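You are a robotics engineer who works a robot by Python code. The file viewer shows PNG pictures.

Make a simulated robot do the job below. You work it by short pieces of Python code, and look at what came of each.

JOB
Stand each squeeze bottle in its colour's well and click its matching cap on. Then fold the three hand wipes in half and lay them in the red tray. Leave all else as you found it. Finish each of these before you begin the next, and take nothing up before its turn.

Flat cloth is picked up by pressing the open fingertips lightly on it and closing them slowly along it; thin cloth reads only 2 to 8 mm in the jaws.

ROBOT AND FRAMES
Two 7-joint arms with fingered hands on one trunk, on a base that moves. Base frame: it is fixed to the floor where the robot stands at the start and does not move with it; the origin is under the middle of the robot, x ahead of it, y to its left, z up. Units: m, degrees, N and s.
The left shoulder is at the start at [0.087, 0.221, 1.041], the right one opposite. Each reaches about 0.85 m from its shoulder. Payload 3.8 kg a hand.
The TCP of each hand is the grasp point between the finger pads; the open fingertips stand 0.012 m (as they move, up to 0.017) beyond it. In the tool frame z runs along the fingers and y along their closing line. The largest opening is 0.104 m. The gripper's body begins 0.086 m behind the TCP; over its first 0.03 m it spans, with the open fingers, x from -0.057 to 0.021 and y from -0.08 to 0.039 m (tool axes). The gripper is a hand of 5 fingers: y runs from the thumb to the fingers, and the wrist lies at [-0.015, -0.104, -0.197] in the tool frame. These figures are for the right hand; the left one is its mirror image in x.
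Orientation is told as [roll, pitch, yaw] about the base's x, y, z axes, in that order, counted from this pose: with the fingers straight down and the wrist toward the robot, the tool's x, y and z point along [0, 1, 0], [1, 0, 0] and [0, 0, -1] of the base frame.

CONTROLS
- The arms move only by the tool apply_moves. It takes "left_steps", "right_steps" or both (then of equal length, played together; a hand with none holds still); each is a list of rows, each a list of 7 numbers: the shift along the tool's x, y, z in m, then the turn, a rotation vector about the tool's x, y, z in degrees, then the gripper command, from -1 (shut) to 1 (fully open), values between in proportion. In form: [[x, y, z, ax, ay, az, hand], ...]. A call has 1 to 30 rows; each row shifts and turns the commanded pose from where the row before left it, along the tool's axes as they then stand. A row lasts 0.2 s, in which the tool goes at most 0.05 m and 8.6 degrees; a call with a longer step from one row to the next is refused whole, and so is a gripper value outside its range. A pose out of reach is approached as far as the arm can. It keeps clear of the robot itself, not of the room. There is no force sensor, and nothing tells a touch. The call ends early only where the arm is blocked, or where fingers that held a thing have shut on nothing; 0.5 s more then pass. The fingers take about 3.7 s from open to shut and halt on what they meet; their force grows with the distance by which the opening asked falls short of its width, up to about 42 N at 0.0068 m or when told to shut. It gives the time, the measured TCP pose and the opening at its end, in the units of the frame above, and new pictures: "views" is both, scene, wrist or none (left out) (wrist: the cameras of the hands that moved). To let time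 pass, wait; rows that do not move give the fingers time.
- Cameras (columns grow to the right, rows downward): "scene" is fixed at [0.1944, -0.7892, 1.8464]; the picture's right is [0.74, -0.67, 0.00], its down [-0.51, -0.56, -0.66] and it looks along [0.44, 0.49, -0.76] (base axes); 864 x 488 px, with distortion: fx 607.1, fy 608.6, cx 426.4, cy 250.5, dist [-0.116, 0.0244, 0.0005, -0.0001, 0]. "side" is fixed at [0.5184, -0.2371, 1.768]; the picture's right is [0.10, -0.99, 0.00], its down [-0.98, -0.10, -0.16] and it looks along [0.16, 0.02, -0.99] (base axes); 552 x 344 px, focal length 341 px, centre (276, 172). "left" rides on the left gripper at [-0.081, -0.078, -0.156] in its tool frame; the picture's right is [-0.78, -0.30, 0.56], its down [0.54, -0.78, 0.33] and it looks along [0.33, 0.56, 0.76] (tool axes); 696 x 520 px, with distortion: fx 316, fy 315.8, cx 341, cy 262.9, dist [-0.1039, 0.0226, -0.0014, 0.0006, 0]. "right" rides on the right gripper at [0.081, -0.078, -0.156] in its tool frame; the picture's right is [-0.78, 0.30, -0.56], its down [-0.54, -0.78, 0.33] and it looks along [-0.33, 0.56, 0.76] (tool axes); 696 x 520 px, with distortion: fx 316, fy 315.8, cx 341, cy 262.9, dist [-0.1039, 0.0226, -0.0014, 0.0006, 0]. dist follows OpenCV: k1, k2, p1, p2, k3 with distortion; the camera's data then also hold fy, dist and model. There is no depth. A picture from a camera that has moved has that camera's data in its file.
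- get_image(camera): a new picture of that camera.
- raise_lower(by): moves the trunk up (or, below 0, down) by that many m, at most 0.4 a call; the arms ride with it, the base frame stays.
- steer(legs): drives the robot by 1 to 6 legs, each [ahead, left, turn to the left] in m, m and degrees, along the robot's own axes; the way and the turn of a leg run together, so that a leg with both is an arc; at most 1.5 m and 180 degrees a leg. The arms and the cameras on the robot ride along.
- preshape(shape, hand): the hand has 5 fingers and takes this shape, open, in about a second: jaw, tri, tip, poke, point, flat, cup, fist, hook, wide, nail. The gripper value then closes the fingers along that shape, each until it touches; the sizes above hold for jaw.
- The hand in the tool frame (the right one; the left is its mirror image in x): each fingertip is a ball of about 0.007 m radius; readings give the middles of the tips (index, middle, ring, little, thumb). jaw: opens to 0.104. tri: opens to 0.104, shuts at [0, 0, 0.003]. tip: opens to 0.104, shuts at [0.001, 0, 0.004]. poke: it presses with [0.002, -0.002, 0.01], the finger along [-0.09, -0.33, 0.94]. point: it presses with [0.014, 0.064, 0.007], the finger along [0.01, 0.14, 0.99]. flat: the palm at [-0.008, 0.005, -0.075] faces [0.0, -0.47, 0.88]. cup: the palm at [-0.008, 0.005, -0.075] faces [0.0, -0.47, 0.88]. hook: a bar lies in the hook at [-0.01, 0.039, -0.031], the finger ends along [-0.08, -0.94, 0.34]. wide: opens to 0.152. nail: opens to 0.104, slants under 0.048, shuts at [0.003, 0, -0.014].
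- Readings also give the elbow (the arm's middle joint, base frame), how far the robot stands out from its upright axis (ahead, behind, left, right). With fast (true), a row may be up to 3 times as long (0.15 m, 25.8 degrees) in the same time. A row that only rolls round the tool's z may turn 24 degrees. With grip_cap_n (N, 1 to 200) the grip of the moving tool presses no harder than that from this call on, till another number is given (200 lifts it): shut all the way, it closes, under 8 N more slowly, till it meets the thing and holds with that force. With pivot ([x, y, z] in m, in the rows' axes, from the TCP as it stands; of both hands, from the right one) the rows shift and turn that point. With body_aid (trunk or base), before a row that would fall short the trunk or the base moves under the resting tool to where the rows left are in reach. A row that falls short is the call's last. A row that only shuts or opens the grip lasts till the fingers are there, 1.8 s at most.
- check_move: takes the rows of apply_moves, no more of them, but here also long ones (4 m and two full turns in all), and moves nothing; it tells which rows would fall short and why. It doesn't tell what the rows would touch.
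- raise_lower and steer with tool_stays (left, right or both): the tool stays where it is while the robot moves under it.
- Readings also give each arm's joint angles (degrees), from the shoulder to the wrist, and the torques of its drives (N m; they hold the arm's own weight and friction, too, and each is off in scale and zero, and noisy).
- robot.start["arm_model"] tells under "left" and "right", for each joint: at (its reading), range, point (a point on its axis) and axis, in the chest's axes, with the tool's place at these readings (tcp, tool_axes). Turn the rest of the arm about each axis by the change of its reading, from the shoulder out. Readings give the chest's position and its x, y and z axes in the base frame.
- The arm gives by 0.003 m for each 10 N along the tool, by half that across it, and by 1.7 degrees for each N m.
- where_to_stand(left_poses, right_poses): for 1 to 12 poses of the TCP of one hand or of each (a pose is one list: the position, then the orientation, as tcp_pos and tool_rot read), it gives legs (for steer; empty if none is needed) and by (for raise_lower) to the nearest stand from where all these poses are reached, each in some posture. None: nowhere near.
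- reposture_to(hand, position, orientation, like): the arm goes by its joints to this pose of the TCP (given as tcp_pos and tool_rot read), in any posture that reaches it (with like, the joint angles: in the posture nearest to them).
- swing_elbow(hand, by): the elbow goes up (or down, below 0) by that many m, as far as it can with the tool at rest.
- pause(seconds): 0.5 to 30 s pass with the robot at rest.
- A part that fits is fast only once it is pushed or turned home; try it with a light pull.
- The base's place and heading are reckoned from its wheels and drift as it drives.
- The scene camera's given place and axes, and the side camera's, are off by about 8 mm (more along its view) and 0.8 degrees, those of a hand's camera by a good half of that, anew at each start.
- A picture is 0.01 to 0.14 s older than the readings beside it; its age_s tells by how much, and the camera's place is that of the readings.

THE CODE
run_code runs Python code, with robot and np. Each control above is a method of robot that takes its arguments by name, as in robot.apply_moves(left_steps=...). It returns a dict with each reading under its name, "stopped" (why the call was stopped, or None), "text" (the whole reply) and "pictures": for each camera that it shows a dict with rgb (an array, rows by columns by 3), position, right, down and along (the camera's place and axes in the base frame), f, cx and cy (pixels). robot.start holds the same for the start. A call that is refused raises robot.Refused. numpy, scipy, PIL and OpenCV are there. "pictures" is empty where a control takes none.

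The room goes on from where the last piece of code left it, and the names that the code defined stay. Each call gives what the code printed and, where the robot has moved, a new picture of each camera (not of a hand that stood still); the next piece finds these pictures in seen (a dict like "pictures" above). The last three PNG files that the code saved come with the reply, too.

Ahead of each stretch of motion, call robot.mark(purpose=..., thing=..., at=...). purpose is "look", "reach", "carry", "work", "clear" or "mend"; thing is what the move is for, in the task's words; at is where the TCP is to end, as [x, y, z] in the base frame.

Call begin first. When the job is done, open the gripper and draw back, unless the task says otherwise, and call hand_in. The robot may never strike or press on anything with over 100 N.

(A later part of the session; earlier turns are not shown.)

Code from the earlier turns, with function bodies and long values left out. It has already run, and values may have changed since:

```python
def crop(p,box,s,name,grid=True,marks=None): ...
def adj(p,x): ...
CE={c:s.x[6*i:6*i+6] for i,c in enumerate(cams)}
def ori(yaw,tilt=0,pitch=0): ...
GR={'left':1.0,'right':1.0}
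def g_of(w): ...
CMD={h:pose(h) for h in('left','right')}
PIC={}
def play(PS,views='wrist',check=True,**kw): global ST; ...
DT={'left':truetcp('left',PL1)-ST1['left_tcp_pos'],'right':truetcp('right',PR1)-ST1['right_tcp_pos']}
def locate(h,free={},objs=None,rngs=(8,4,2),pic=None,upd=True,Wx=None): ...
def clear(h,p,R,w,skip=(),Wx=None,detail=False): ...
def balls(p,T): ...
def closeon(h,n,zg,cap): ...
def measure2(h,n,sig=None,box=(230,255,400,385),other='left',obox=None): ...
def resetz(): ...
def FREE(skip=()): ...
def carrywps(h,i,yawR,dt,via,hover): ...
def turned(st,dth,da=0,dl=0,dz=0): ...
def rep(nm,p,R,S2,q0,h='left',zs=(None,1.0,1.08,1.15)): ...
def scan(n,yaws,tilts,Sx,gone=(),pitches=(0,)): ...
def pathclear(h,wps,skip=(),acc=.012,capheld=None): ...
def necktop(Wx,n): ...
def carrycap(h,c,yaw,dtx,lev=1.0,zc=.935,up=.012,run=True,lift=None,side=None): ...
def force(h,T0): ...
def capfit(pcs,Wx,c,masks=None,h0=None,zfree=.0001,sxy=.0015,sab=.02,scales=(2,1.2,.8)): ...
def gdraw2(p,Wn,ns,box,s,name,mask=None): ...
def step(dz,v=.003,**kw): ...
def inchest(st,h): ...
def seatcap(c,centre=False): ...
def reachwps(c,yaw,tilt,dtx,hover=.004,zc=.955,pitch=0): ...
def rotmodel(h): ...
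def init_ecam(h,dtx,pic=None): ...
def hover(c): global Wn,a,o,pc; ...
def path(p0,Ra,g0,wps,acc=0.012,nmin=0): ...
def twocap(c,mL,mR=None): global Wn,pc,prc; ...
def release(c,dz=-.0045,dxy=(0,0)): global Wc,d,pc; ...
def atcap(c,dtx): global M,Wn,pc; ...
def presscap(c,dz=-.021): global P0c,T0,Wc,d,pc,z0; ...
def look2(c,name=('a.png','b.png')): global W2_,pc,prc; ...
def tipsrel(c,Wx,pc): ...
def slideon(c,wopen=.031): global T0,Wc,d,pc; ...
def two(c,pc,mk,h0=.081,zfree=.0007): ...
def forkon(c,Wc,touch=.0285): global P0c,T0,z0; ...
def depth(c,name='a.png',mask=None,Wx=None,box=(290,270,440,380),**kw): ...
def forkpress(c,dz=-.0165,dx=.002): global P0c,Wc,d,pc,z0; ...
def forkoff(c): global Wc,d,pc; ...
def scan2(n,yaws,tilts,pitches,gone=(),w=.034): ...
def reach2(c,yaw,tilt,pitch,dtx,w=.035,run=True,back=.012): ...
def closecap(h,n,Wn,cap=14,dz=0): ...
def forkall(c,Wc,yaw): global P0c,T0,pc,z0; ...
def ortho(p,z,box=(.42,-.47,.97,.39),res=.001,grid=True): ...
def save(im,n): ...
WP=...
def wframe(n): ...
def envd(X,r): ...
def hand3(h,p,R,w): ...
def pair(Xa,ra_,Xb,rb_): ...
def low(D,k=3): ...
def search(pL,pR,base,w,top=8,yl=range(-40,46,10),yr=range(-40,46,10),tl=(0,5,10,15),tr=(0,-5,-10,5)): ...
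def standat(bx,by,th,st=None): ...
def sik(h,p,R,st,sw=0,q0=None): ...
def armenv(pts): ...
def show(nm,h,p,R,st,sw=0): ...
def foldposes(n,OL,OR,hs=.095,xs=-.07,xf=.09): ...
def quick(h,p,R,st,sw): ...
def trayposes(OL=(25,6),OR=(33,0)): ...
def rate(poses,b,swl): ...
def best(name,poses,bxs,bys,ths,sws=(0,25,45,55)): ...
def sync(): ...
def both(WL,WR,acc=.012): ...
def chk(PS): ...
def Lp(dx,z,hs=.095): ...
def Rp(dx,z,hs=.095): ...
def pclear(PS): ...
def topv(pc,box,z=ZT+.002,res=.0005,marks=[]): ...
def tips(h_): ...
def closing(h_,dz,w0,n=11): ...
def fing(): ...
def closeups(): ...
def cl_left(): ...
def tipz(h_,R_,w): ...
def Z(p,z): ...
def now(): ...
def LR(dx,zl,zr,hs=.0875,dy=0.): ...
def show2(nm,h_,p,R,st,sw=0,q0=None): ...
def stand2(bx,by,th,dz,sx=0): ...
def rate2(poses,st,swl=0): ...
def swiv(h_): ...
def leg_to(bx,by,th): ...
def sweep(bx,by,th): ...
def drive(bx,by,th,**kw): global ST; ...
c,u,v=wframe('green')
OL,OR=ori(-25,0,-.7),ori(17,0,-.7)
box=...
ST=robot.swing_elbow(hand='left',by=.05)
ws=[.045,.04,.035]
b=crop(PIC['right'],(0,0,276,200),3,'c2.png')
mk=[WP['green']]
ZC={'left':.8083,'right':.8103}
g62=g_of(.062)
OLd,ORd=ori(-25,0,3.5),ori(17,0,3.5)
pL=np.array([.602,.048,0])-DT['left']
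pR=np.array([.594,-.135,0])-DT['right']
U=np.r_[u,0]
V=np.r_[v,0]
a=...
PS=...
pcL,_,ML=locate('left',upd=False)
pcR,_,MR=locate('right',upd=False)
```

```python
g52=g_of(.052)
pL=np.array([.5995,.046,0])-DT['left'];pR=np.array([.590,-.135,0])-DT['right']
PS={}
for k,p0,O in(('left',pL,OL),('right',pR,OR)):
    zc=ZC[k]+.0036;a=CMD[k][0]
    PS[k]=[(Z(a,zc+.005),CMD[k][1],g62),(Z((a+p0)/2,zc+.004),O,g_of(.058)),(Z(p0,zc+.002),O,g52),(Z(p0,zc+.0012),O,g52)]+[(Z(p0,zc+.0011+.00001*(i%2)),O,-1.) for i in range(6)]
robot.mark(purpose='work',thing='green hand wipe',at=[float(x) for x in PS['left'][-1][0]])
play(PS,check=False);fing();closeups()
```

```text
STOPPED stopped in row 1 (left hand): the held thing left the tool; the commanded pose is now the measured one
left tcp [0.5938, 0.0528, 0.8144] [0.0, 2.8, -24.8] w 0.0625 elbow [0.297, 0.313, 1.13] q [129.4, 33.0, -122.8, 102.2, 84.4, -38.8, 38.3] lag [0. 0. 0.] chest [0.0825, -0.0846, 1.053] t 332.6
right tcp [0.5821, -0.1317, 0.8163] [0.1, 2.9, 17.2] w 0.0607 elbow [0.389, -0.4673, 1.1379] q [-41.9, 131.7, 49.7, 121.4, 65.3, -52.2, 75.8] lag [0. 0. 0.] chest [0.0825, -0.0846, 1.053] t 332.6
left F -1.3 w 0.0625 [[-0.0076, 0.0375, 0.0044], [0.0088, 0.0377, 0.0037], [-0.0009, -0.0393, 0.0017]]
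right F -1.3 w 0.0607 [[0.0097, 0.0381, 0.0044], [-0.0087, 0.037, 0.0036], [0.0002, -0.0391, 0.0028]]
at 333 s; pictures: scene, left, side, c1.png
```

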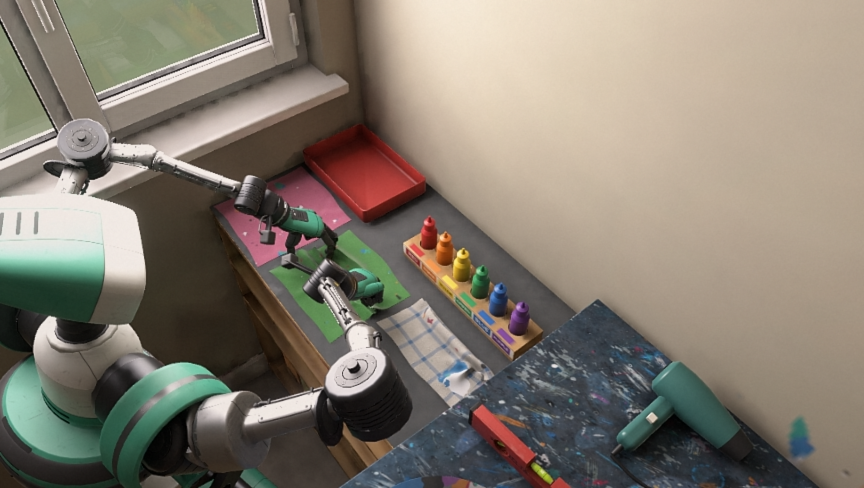

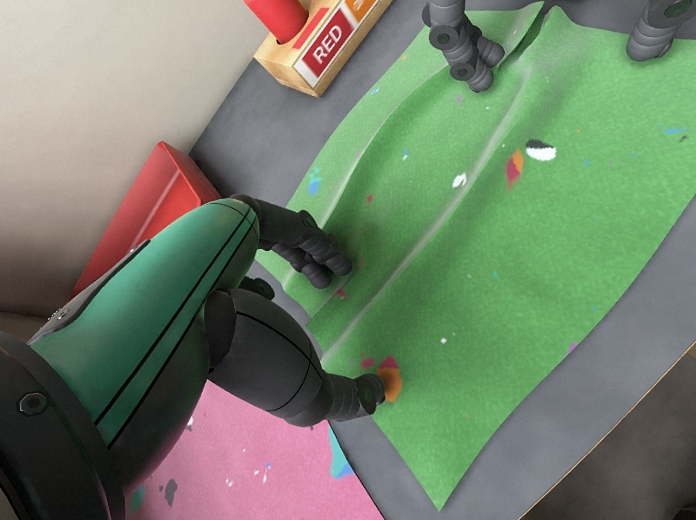

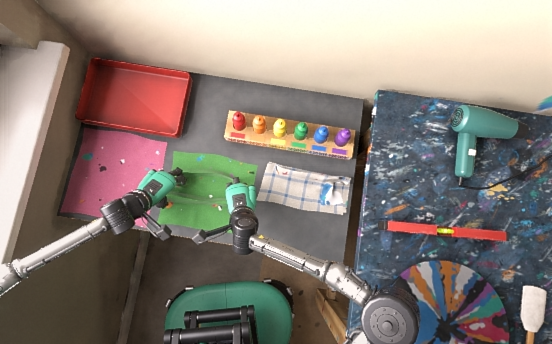

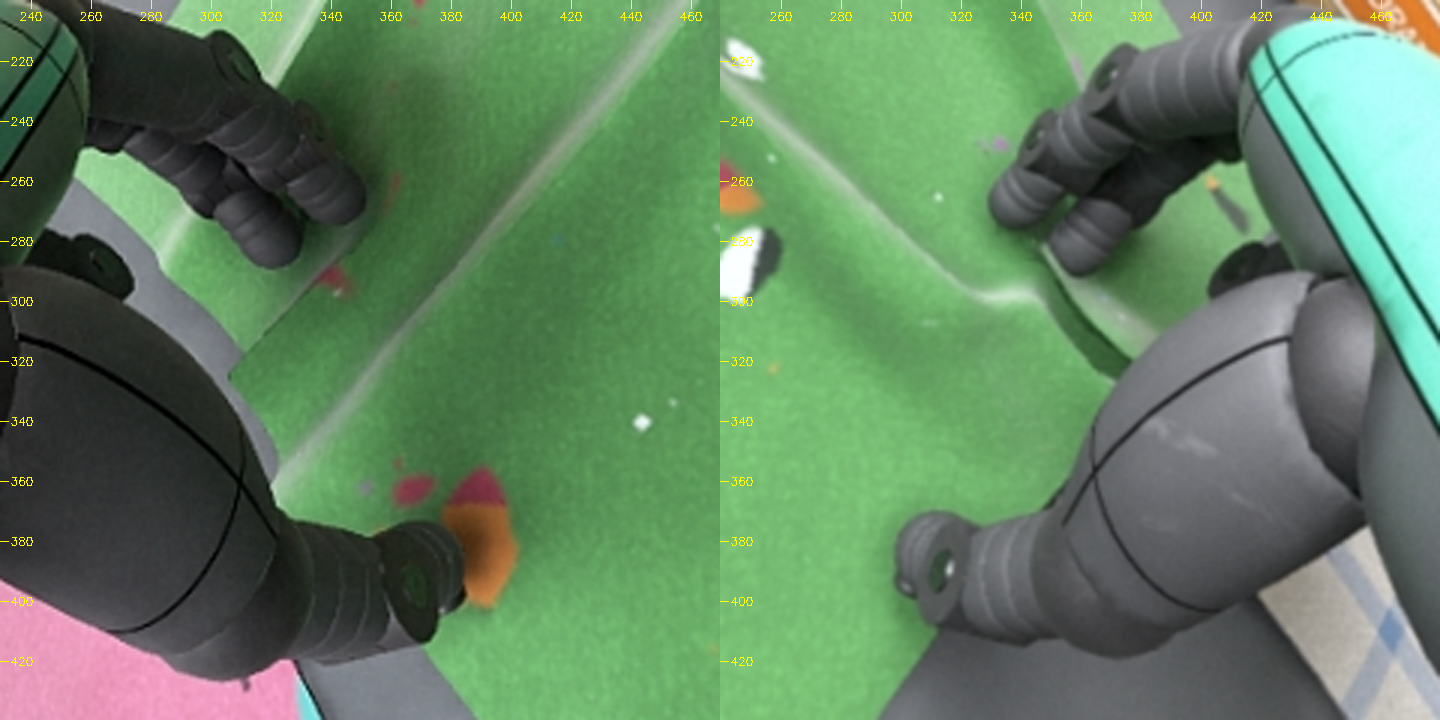

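```python
import re
def playr(PS,tries=3,**kw):
    """plays on from the stopped row after a 'left the tool' stop"""
    for t in range(tries):
        if play({k:list(v_) for k,v_ in PS.items()},check=False,**kw): return True
        m=re.search(r'row (\d+)',ST['stopped'] or '')
        if not m or 'left the tool' not in ST['stopped']: return False
        i=int(m.group(1))-1;PS={k:v_[min(i,len(v_)-1):] for k,v_ in PS.items()}
    return False
playr(PS,tries=2);fing();closeups()
```

```text
left tcp [0.6072, 0.0493, 0.8134] [0.2, -0.4, -25.1] w 0.0 elbow [0.299, 0.3121, 1.125] q [128.1, 32.8, -122.5, 101.0, 80.6, -36.0, 40.1] lag [-0.3 -0.2  0.4] chest [0.0822, -0.0847, 1.0531] t 337.7
right tcp [0.5945, -0.1342, 0.8164] [0.1, -0.7, 17.2] w 0.0 elbow [0.3881, -0.47, 1.1349] q [-42.3, 130.9, 48.8, 121.5, 59.7, -50.7, 78.5] lag [0.5 0.3 1.4] chest [0.0822, -0.0847, 1.0531] t 337.7
left F -2.1 w 0.0 [[-0.0097, 0.004, 0.0052], [0.0085, -0.0016, 0.0026], [-0.0016, -0.004, 0.0032]]
right F -3.8 w 0.0 [[0.0101, 0.0019, 0.0047], [-0.0094, 0.0046, 0.0042], [0.0011, -0.009, 0.0038]]
at 338 s; pictures: scene, right, left, side, c1.png
```

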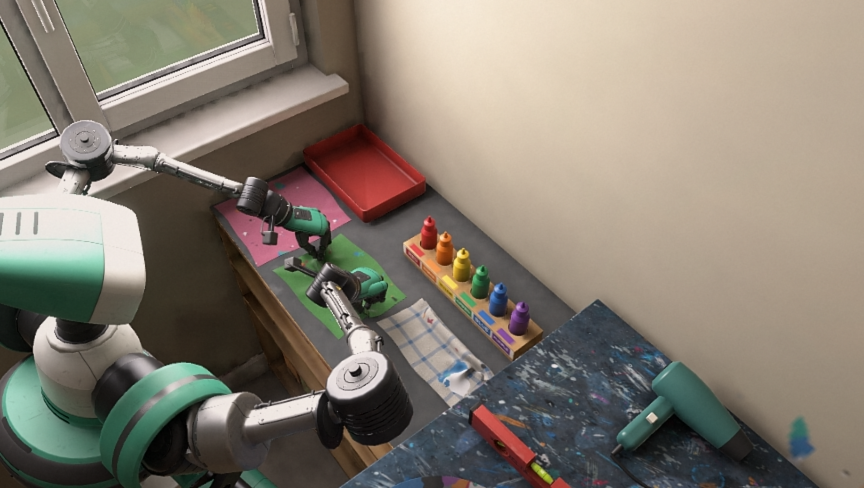

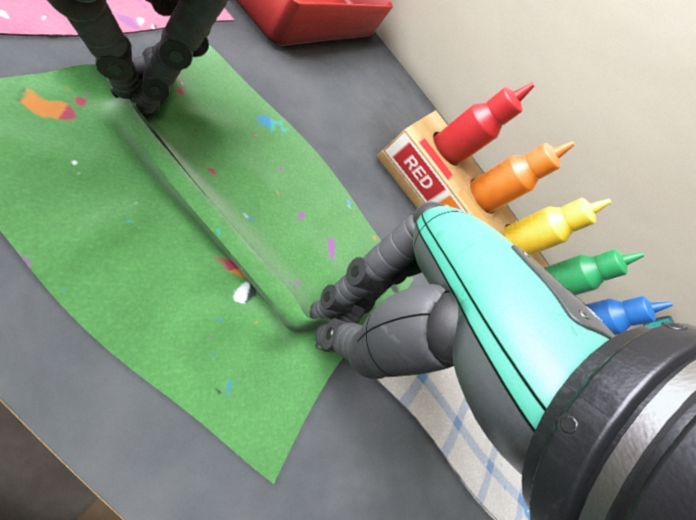

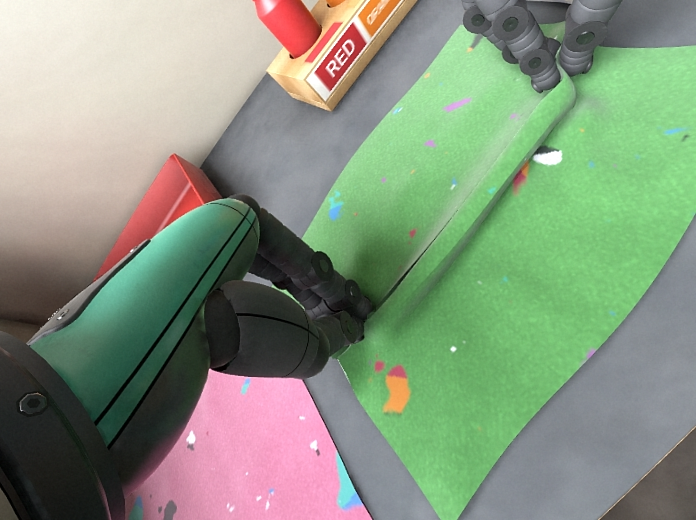

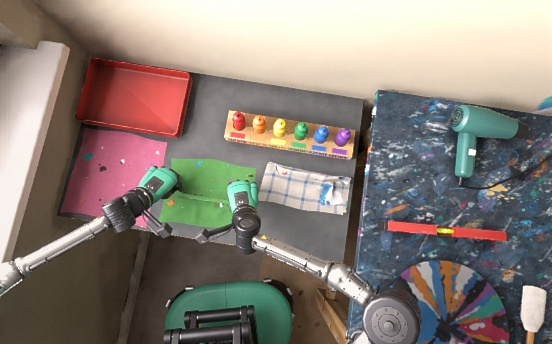

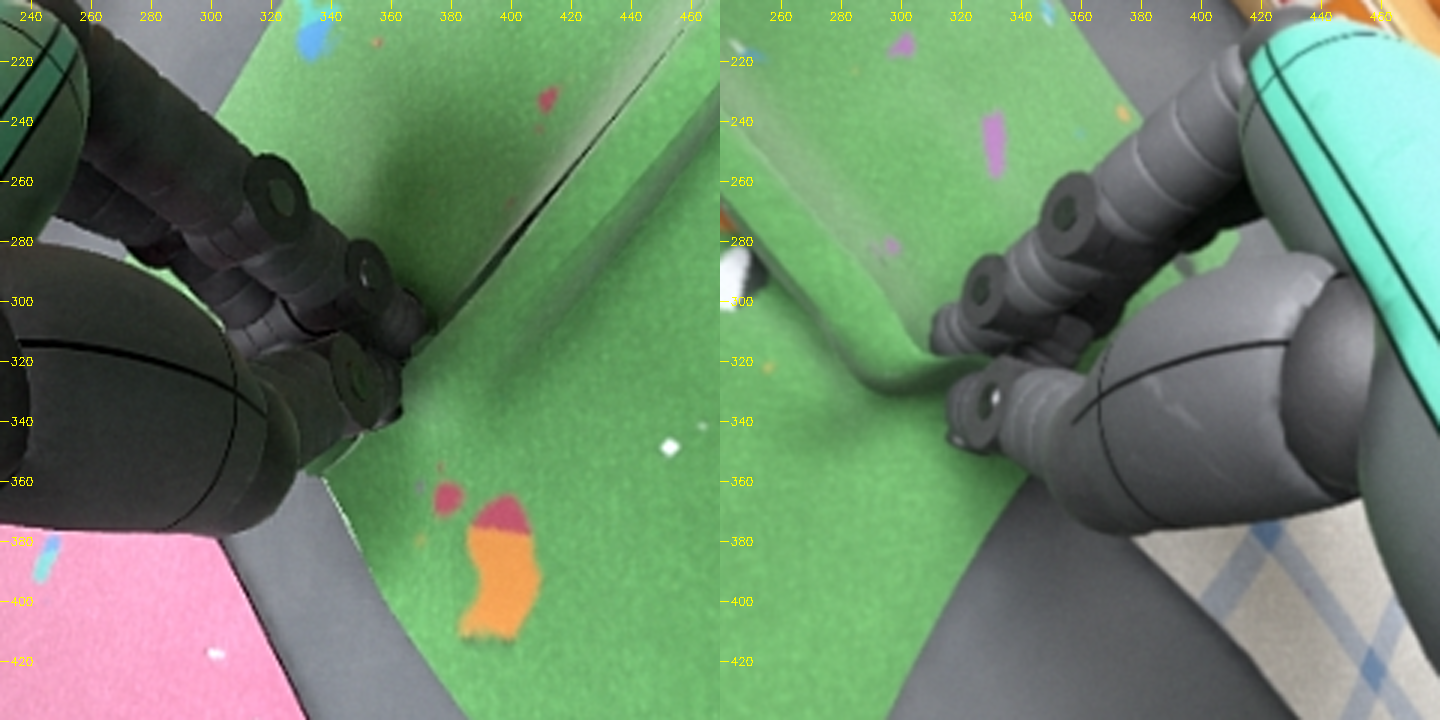

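```python
pcL,_,ML=locate('left',upd=False);pcR,_,MR=locate('right',upd=False)
save(np.hstack([topv(pcL,box,marks=mk),topv(pcR,box,marks=mk)]),'t1.png')
PS={}
for k,s in(('left',-1),('right',1)):
    PS[k]=path(*CMD[k],-1.,[(CMD[k][0]+np.r_[-u*.012+v*s*.001,.045],None,None,.015,0)],.006)
play(PS,check=False);fing();closeups();print(swiv('left'))
```

```text
cam [-2.5 -0.7 -2.3] [ 0.29 -0.51 -0.14] n 75 mad 0.15
true tcp [0.599  0.0463 0.8223] d told [-8.2 -3.   8.9] d cmd [-8.5 -3.2  9.3]
cam [ 0.1 -1.  11.2] [ 0.65  1.14 -1.41] n 480 mad 0.3
true tcp [ 0.5897 -0.134   0.8238] d told [-4.8  0.2  7.4] d cmd [-4.3  0.5  8.8]
left tcp [0.5954, 0.0492, 0.8574] [0.2, -0.4, -25.1] w 0.0 elbow [0.2839, 0.32, 1.1452] q [133.6, 35.1, -120.8, 104.4, 86.1, -39.9, 37.7] lag [-0.1 -0.3 -0.6] chest [0.0828, -0.0845, 1.0522] t 339.2
right tcp [0.5825, -0.1325, 0.86] [0.1, -0.5, 17.1] w 0.0 elbow [0.3739, -0.4791, 1.1513] q [-36.1, 129.2, 51.0, 124.2, 67.5, -54.5, 74.6] lag [ 0.4 -0.  -0. ] chest [0.0828, -0.0845, 1.0522] t 339.2
left F 0.2 w 0.0 [[-0.0097, 0.004, 0.0052], [0.0085, -0.0016, 0.0026], [-0.0016, -0.004, 0.0032]]
right F -0.9 w 0.0 [[0.0082, 0.0018, 0.0038], [-0.0094, 0.0046, 0.0042], [0.0011, -0.009, 0.0038]]
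(26.1, [('lwall', 59), ('sill', 66)])
at 339 s; pictures: scene, right, left, side, t1.png, c1.png
```

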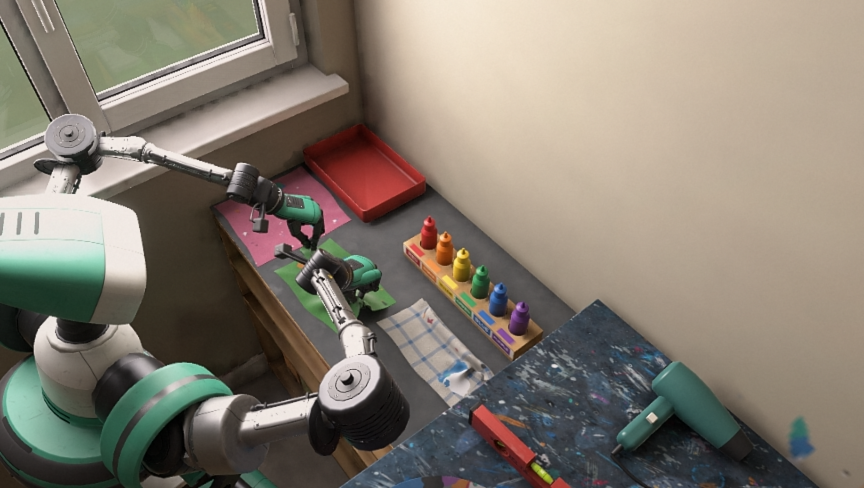

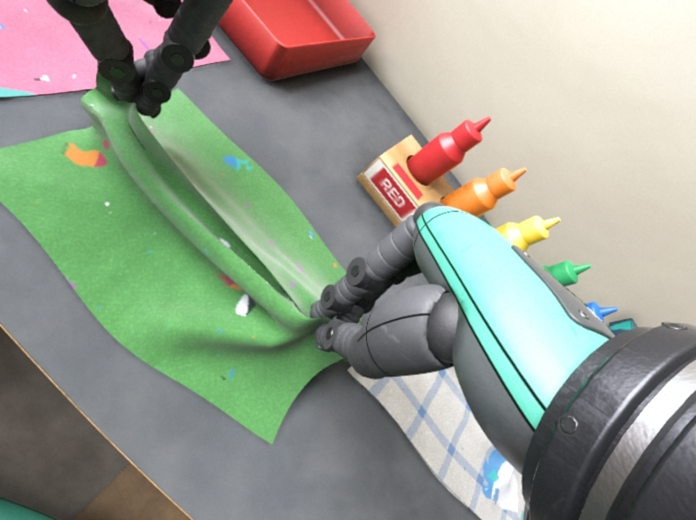

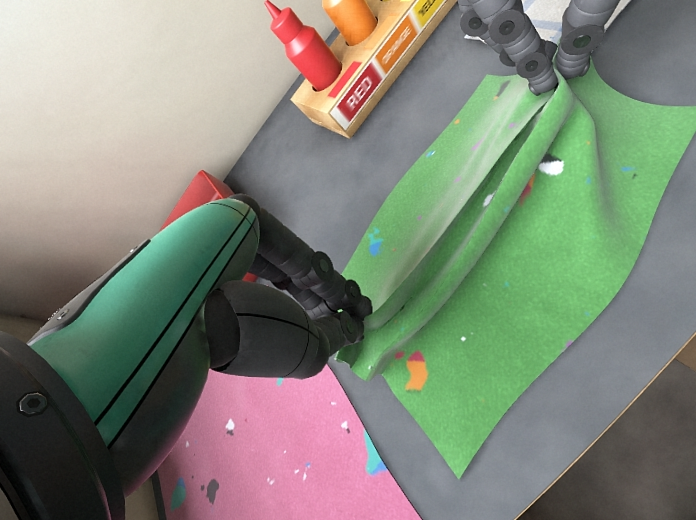

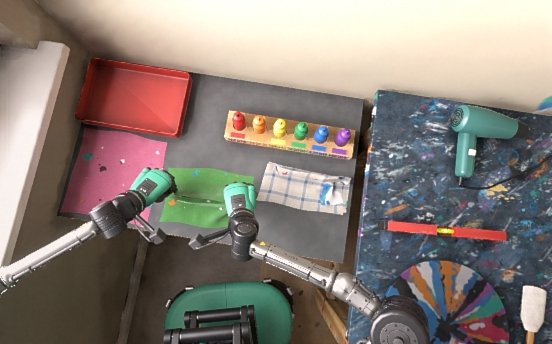

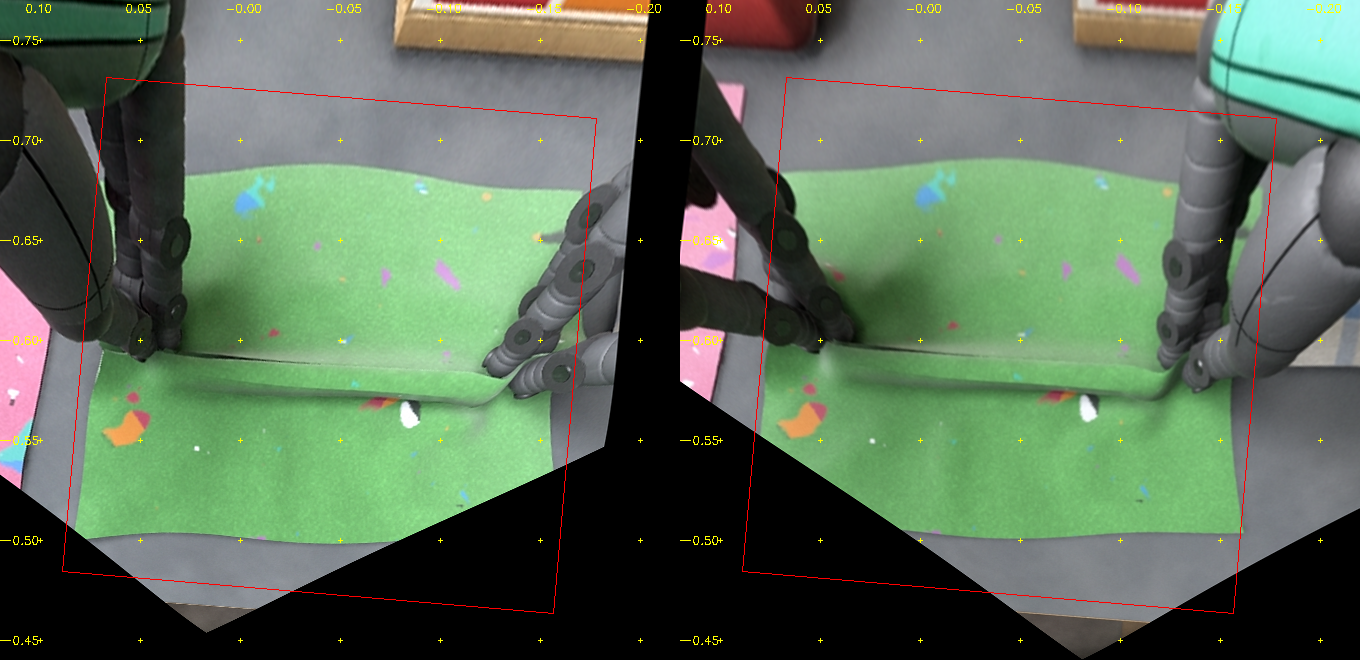

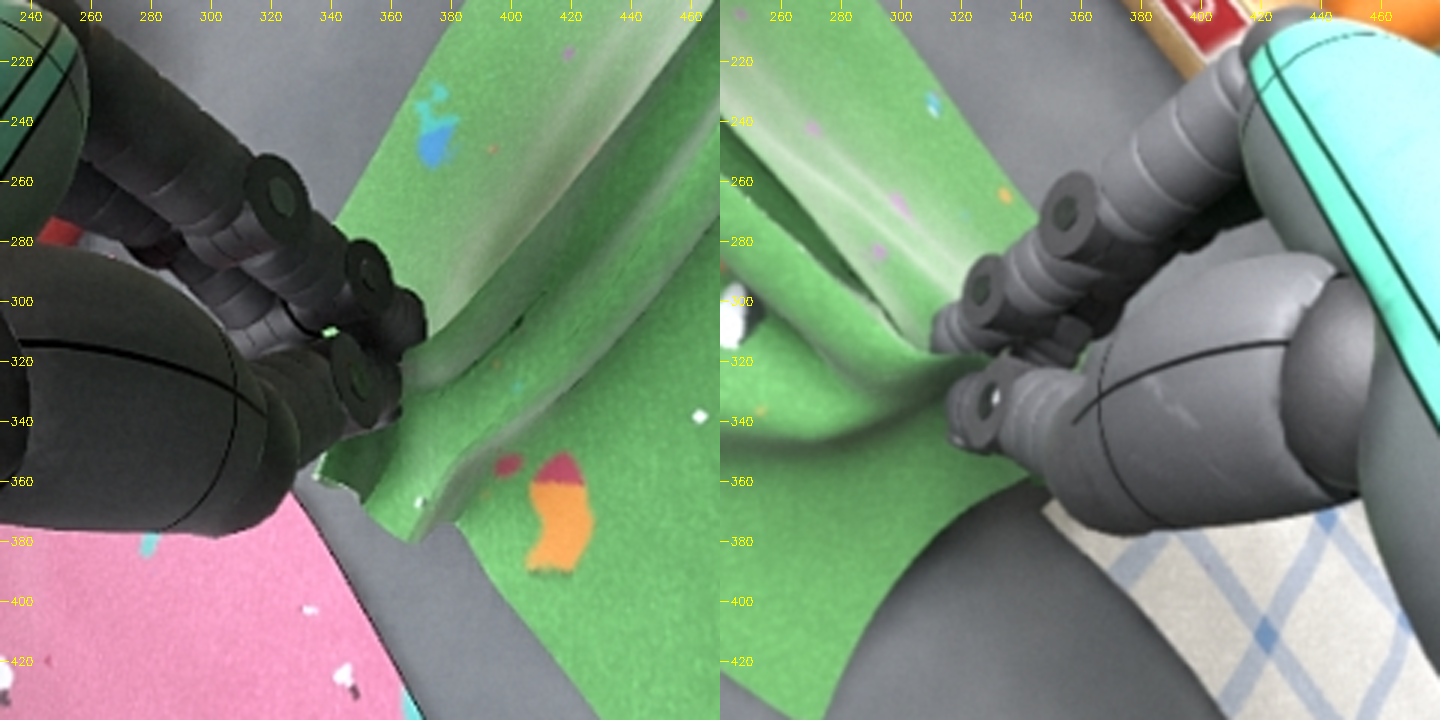

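```python
robot.mark(purpose='mend',thing='green hand wipe',at=[float(pL[0]),float(pL[1]),.825])
zl=ZC['left']+.0036;zr=ZC['right']+.0036
PL=path(*CMD['left'],-1.,[(Z(pL,zl+.016),None,None,.012,0)],.006);PR=path(*CMD['right'],-1.,[(Z(pR,zr+.008),None,None,.012,0)],.006)
n=max(len(PL),len(PR));PL+=[PL[-1]]*(n-len(PL))
PL+=[(Z(pL-U*.001*i,zl+.016+.0025*i),OL,g_of(.056)) for i in range(1,7)]
playr({'left':PL,'right':PR});fing();closeups()
pcL,_,ML=locate('left',upd=False);pcR,_,MR=locate('right',upd=False)
save(np.hstack([topv(pcL,box,marks=mk+list(tips('left'))),topv(pcR,box,marks=mk+list(tips('left')))]),'t1.png')
```

```text
left tcp [0.6018, 0.0502, 0.842] [0.3, -0.4, -25.1] w 0.0562 elbow [0.29, 0.316, 1.1401] q [132.1, 34.0, -121.9, 102.9, 84.9, -38.2, 38.0] lag [ 0.3  0.2 -0.9] chest [0.0831, -0.0845, 1.052] t 341.9
right tcp [0.5945, -0.1344, 0.8217] [0.1, -0.6, 17.2] w 0.0 elbow [0.386, -0.47, 1.1389] q [-40.7, 131.0, 48.5, 121.7, 61.3, -50.8, 77.8] lag [ 0.5  0.1 -0.2] chest [0.0831, -0.0845, 1.052] t 341.9
left F 0.3 w 0.0562 [[-0.009, 0.0348, 0.0039], [0.0085, 0.0351, 0.0041], [0.0007, -0.036, 0.0028]]
right F -0.5 w 0.0 [[0.0082, 0.0018, 0.0038], [-0.0094, 0.0046, 0.0042], [0.0011, -0.009, 0.0038]]
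cam [-0.5  0.4 -2.3] [ 0.17 -0.25 -0.25] n 139 mad 0.21
true tcp [0.5949 0.0474 0.8507] d told [-6.9 -2.8  8.7] d cmd [-6.6 -2.6  7.8]
cam [ 0.1 -0.7 10.9] [ 0.61  1.11 -1.42] n 458 mad 0.32
true tcp [ 0.59   -0.134   0.8289] d told [-4.5  0.4  7.2] d cmd [-4.   0.5  7. ]
at 342 s; pictures: scene, right, left, side, c1.png, t1.png
```

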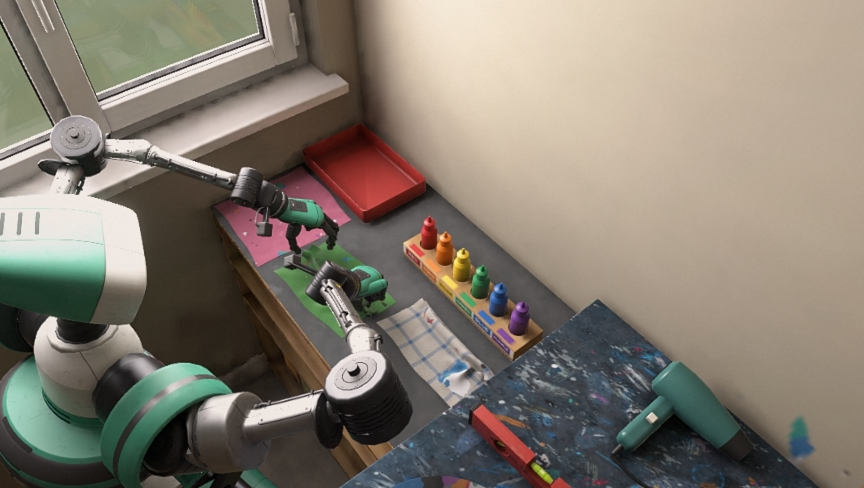

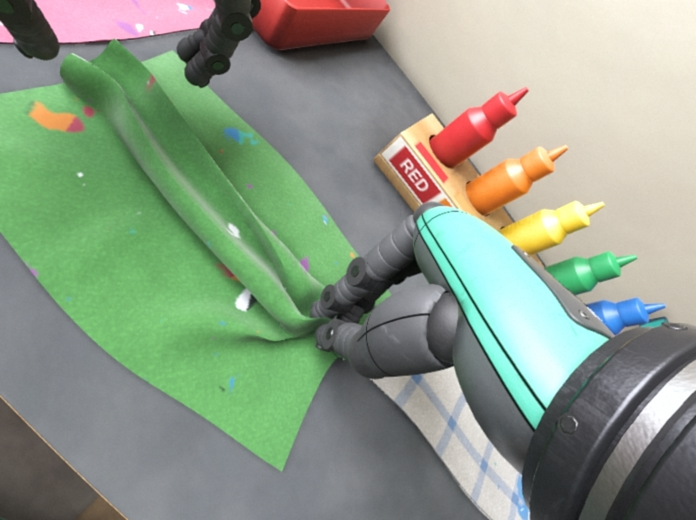

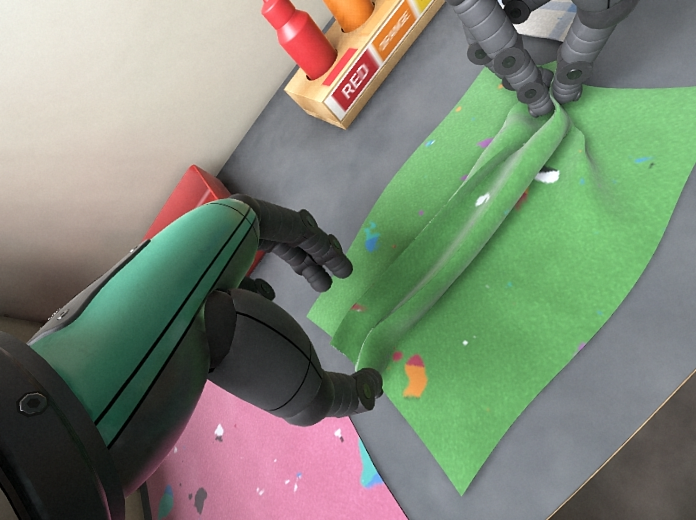

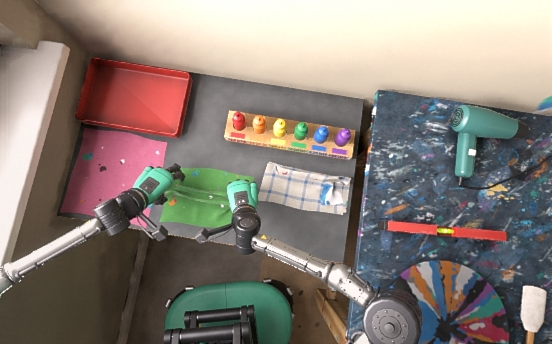

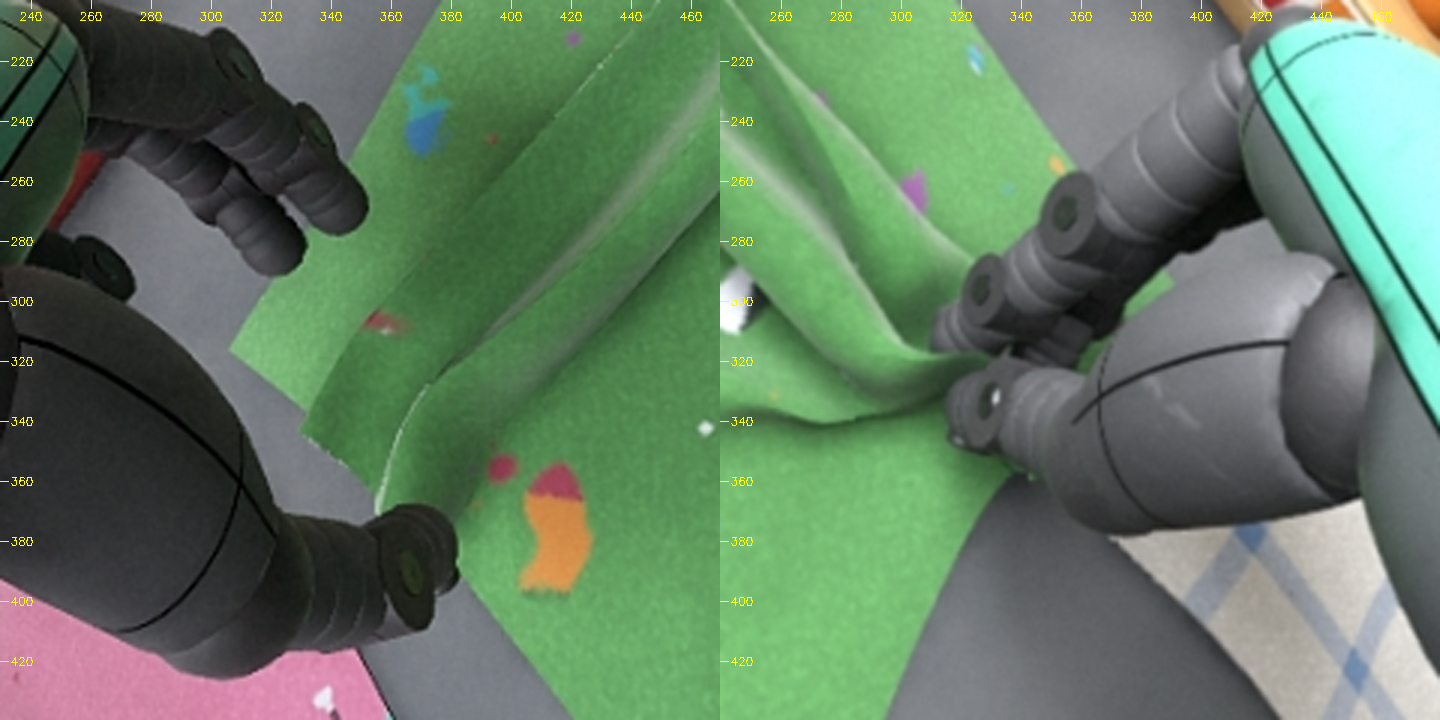

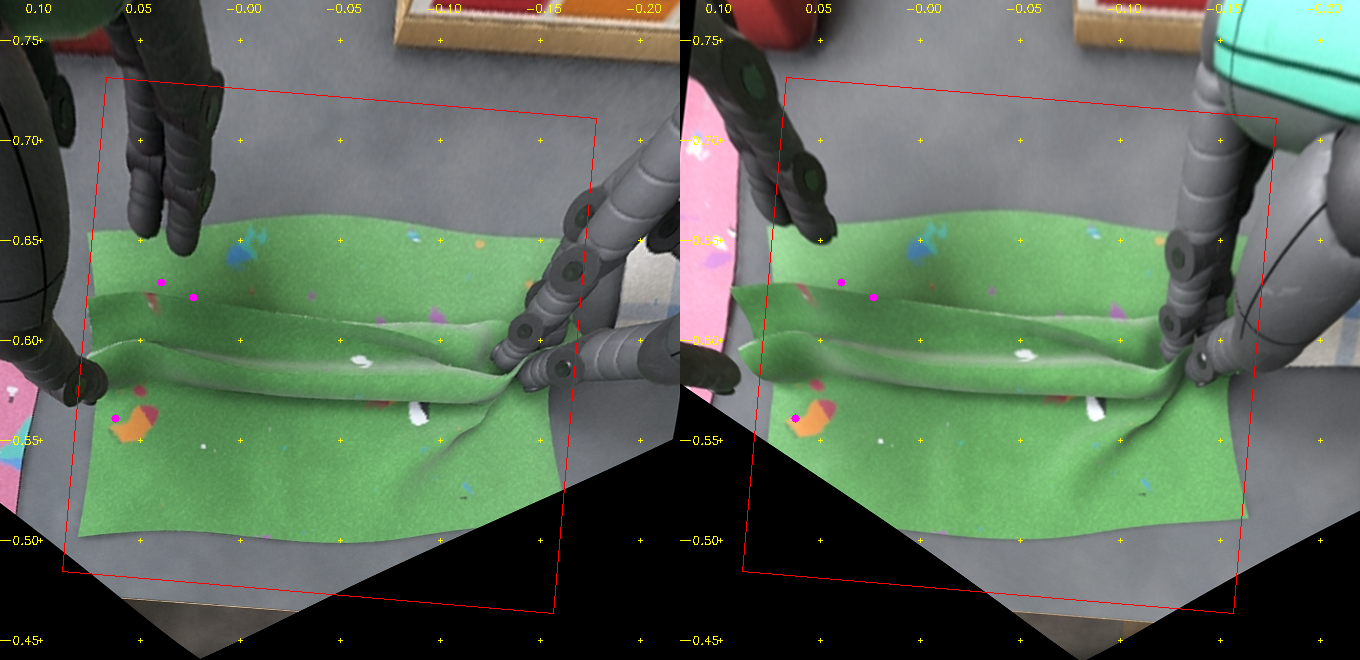

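```python
DT['left']=np.array([-.008,-.003,.009]);DT['right']=np.array([-.0043,0,.0055])
def at_tip(k,xy,dz,O,w,side=1):
    """TCP command that puts the fingers' (side 1) or the thumb's (-1) tip over true xy, dz above touch"""
    off=O@np.array([0,side*(w/2+.007),.0038 if side>0 else .003]);p=np.r_[np.array(xy)[:2]-DT[k][:2],ZC[k]+dz];return p-off
g56=g_of(.056);OLf,ORf=ori(-20,0,15),ori(12,0,15)
robot.mark(purpose='mend',thing='green hand wipe',at=[float(x) for x in at_tip('left',(.716,.036),0,OLf,.056)])
a=CMD['right'][0]
PR=[(a+[0,0,.003*i],OR,g56) for i in range(1,8)];PL=[(*CMD['left'],g56)]*7
sL,sR=np.array([.640,.043]),np.array([.637,-.133])
WL=[(at_tip('left',sL,.016,OLf,.056),OLf,g56,.02,.008),(at_tip('left',sL,-.002,OLf,.056),OLf,g56,.008,0)]
WR=[(at_tip('right',sR,.016,ORf,.056),ORf,g56,.02,.008),(at_tip('right',sR,-.002,ORf,.056),ORf,g56,.008,0)]
A=path(*PL[-1],WL);B=path(*PR[-1],WR);n=max(len(A),len(B));PL+=path(*PL[-1],WL,.012,n);PR+=path(*PR[-1],WR,.012,n)
PS={'left':PL,'right':PR};pclear(PS);chk(PS)
for nm,p_ in(('s',sL),('e',sL+u*.078)): show2(nm,'left',at_tip('left',p_,0,OLf,.056),OLf,ST,24,np.array(ST['left_joint angles']))
if pclear(PS)>.015: playr(PS);fing();closeups();print(swiv('left'))
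```

```text
rows 15 [('l.tray', 65), ('r.rack', 73), ('r.bottles', 98), ('l.rack', 133)] pair 7
15 rows: every row is in reach
left fingertips at the last pose, as now bent (base frame): [[0.644, 0.038, 0.805], [0.651, 0.055, 0.805], [0.633, 0.079, 0.874], [0.638, 0.09, 0.88], [0.583, 0.07, 0.824]]
right fingertips at the last pose, as now bent (base frame): [[0.608, -0.131, 0.816], [0.615, -0.148, 0.815], [0.626, -0.162, 0.884], [0.629, -0.174, 0.89], [0.6, -0.142, 0.819]]
  s            l sw 24 [ 125   26 -116   87   98  -55   28] err 0.0 d 0.49 lim 31 elbow [0.32 0.29 1.12] [('sill', 49)]
  e            l sw 24 [ 118   13 -114   59  107  -57   12] err 0.0 d 0.57 lim 33 elbow [0.36 0.22 1.09] [('sill', 69)]
rows 15 [('l.tray', 65), ('r.rack', 73), ('r.bottles', 98), ('l.rack', 133)] pair 7
at 342 s; pictures: scene, side
```

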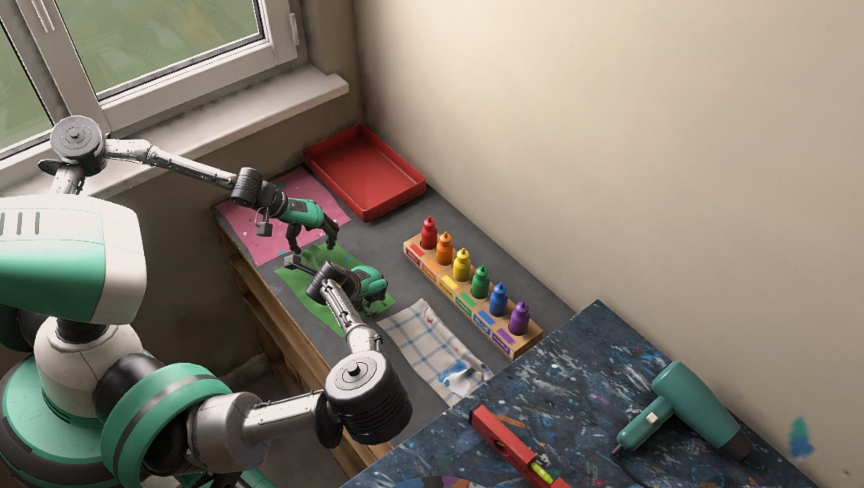

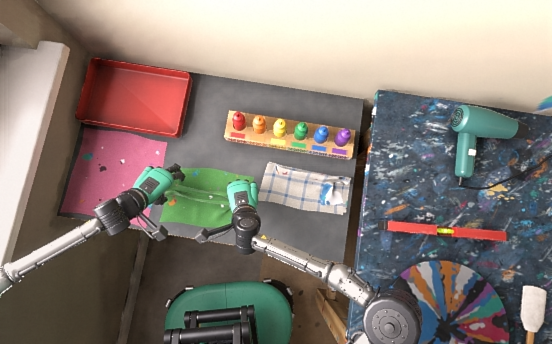

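```python
OLf,ORf=ori(-25,0,15),ori(17,0,15)
PR=[(a+[0,0,.003*i],OR,g56) for i in range(1,8)];PL=[(*CMD['left'],g56)]*7
WL=[(at_tip('left',sL,.016,OLf,.056),OLf,g56,.02,.008),(at_tip('left',sL,-.002,OLf,.056),OLf,g56,.008,0)]
WR=[(at_tip('right',sR,.016,ORf,.056),ORf,g56,.02,.008),(at_tip('right',sR,-.002,ORf,.056),ORf,g56,.008,0)]
A=path(*PL[-1],WL);B=path(*PR[-1],WR);n=max(len(A),len(B));PL+=path(*PL[-1],WL,.012,n);PR+=path(*PR[-1],WR,.012,n)
PS={'left':PL,'right':PR}
if pclear(PS)>.015: playr(PS);fing();closeups();print(swiv('left'))
```

```text
rows 15 [('l.tray', 65), ('r.rack', 73), ('r.bottles', 95), ('l.rack', 134)] pair 22
left tcp [0.6185, 0.0606, 0.8207] [0.1, 14.9, -24.7] w 0.0555 elbow [0.328, 0.2761, 1.1189] q [125.0, 24.2, -117.7, 83.6, 102.5, -53.1, 20.1] lag [0.2 0.7 1.7] chest [0.0821, -0.0844, 1.052] t 345.4
right tcp [0.6109, -0.1421, 0.8234] [0.2, 14.7, 17.1] w 0.0555 elbow [0.4032, -0.442, 1.144] q [-43.1, 137.3, 51.2, 105.4, 89.9, -54.4, 54.4] lag [1.  0.5 2.4] chest [0.0821, -0.0844, 1.052] t 345.4
left F -1.7 w 0.0555 [[-0.0076, 0.0338, 0.0041], [0.0085, 0.0351, 0.0041], [0.0007, -0.036, 0.0028]]
right F -5.1 w 0.0555 [[0.0097, 0.0335, 0.0042], [-0.0088, 0.0337, 0.0047], [-0.0006, -0.0356, 0.0029]]
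(26.0, [('sill', 55), ('lwall', 89)])
at 345 s; pictures: scene, right, left, side, c1.png
```

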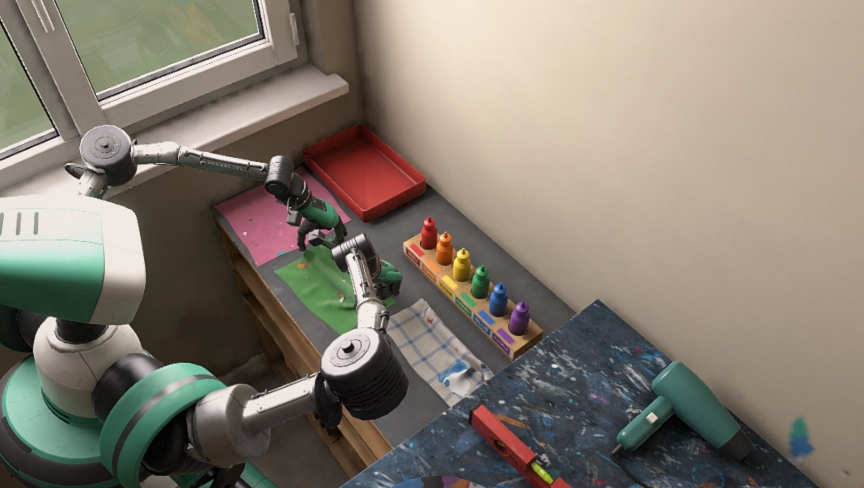

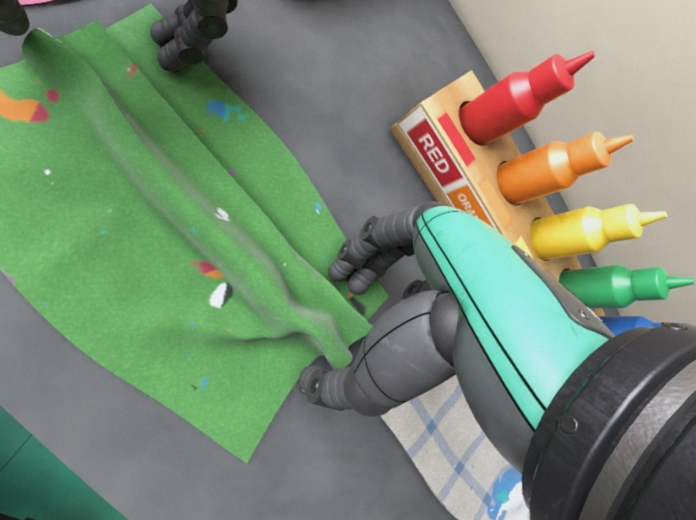

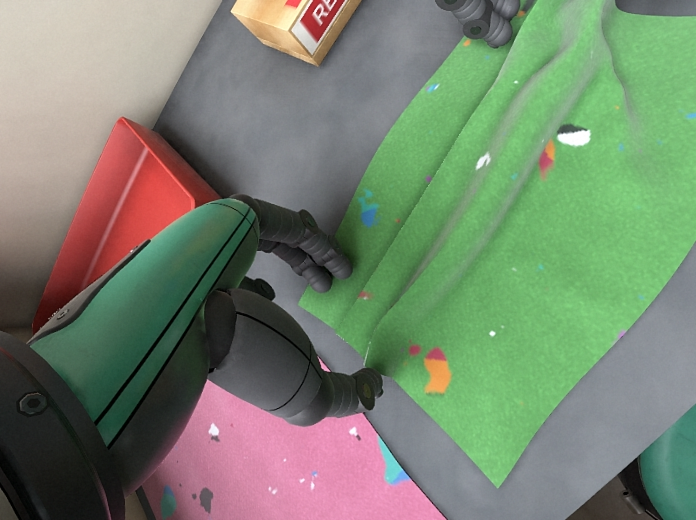

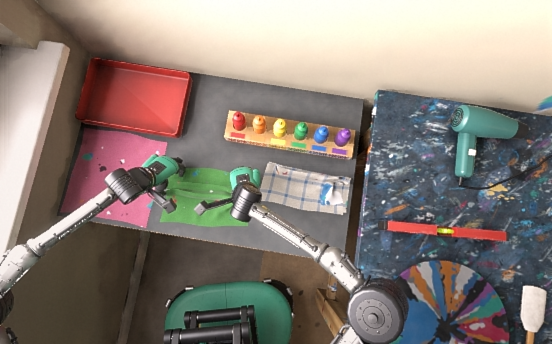

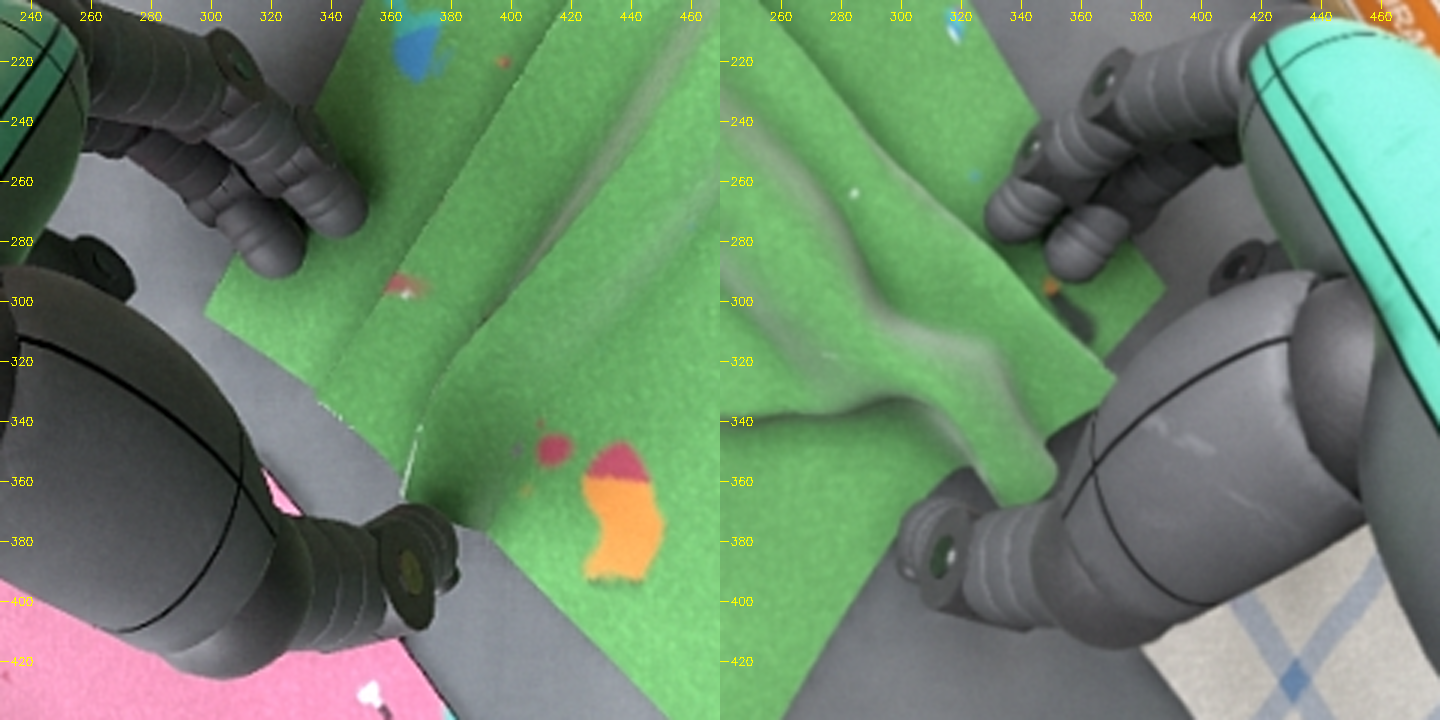

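```python
PS=both([(CMD['left'][0]+U*.078+[0,0,-.0008],None,None,.012,0)],[(CMD['right'][0]+U*.07+V*.002,None,None,.012,0)],acc=.005)
pclear(PS);chk(PS)
if pclear(PS)>.012: playr(PS);fing();print(swiv('left'))
pcL,_,ML=locate('left',upd=False);pcR,_,MR=locate('right',upd=False)
ps=adj(robot.get_image(camera='side')['pictures']['side'],CE['side'])
save(np.hstack([topv(pcL,box,res=.0006,marks=mk),topv(pcR,box,res=.0006,marks=mk),topv(ps,box,res=.0006,marks=mk)]),'t1.png')
```

```text
rows 8 [('r.rack', 3), ('l.tray', 3), ('r.bottles', 25), ('l.rack', 90)] pair 20
8 rows: every row is in reach
left fingertips at the last pose, as now bent (base frame): [[0.721, 0.033, 0.804], [0.729, 0.048, 0.804], [0.713, 0.073, 0.873], [0.719, 0.084, 0.879], [0.663, 0.069, 0.824]]
right fingertips at the last pose, as now bent (base frame): [[0.708, -0.129, 0.807], [0.713, -0.146, 0.807], [0.695, -0.168, 0.875], [0.699, -0.179, 0.882], [0.646, -0.157, 0.826]]
rows 8 [('r.rack', 3), ('l.tray', 3), ('r.bottles', 25), ('l.rack', 90)] pair 20
cam [-1.9 -0.7 -2.6] [ 0.3  -0.44 -0.15] n 0 mad nan
true tcp [0.6135 0.0559 0.8302] d told [-5.  -4.7  9.5] d cmd [-4.8 -3.9 11.2]
cam [-0.1 -1.5  7.8] [ 0.31  1.05 -1.48] n 533 mad 0.4
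true tcp [ 0.6056 -0.1426  0.829 ] d told [-5.3 -0.5  5.6] d cmd [-4.3  0.   7.9]
at 345 s; pictures: scene, side, t1.png
```

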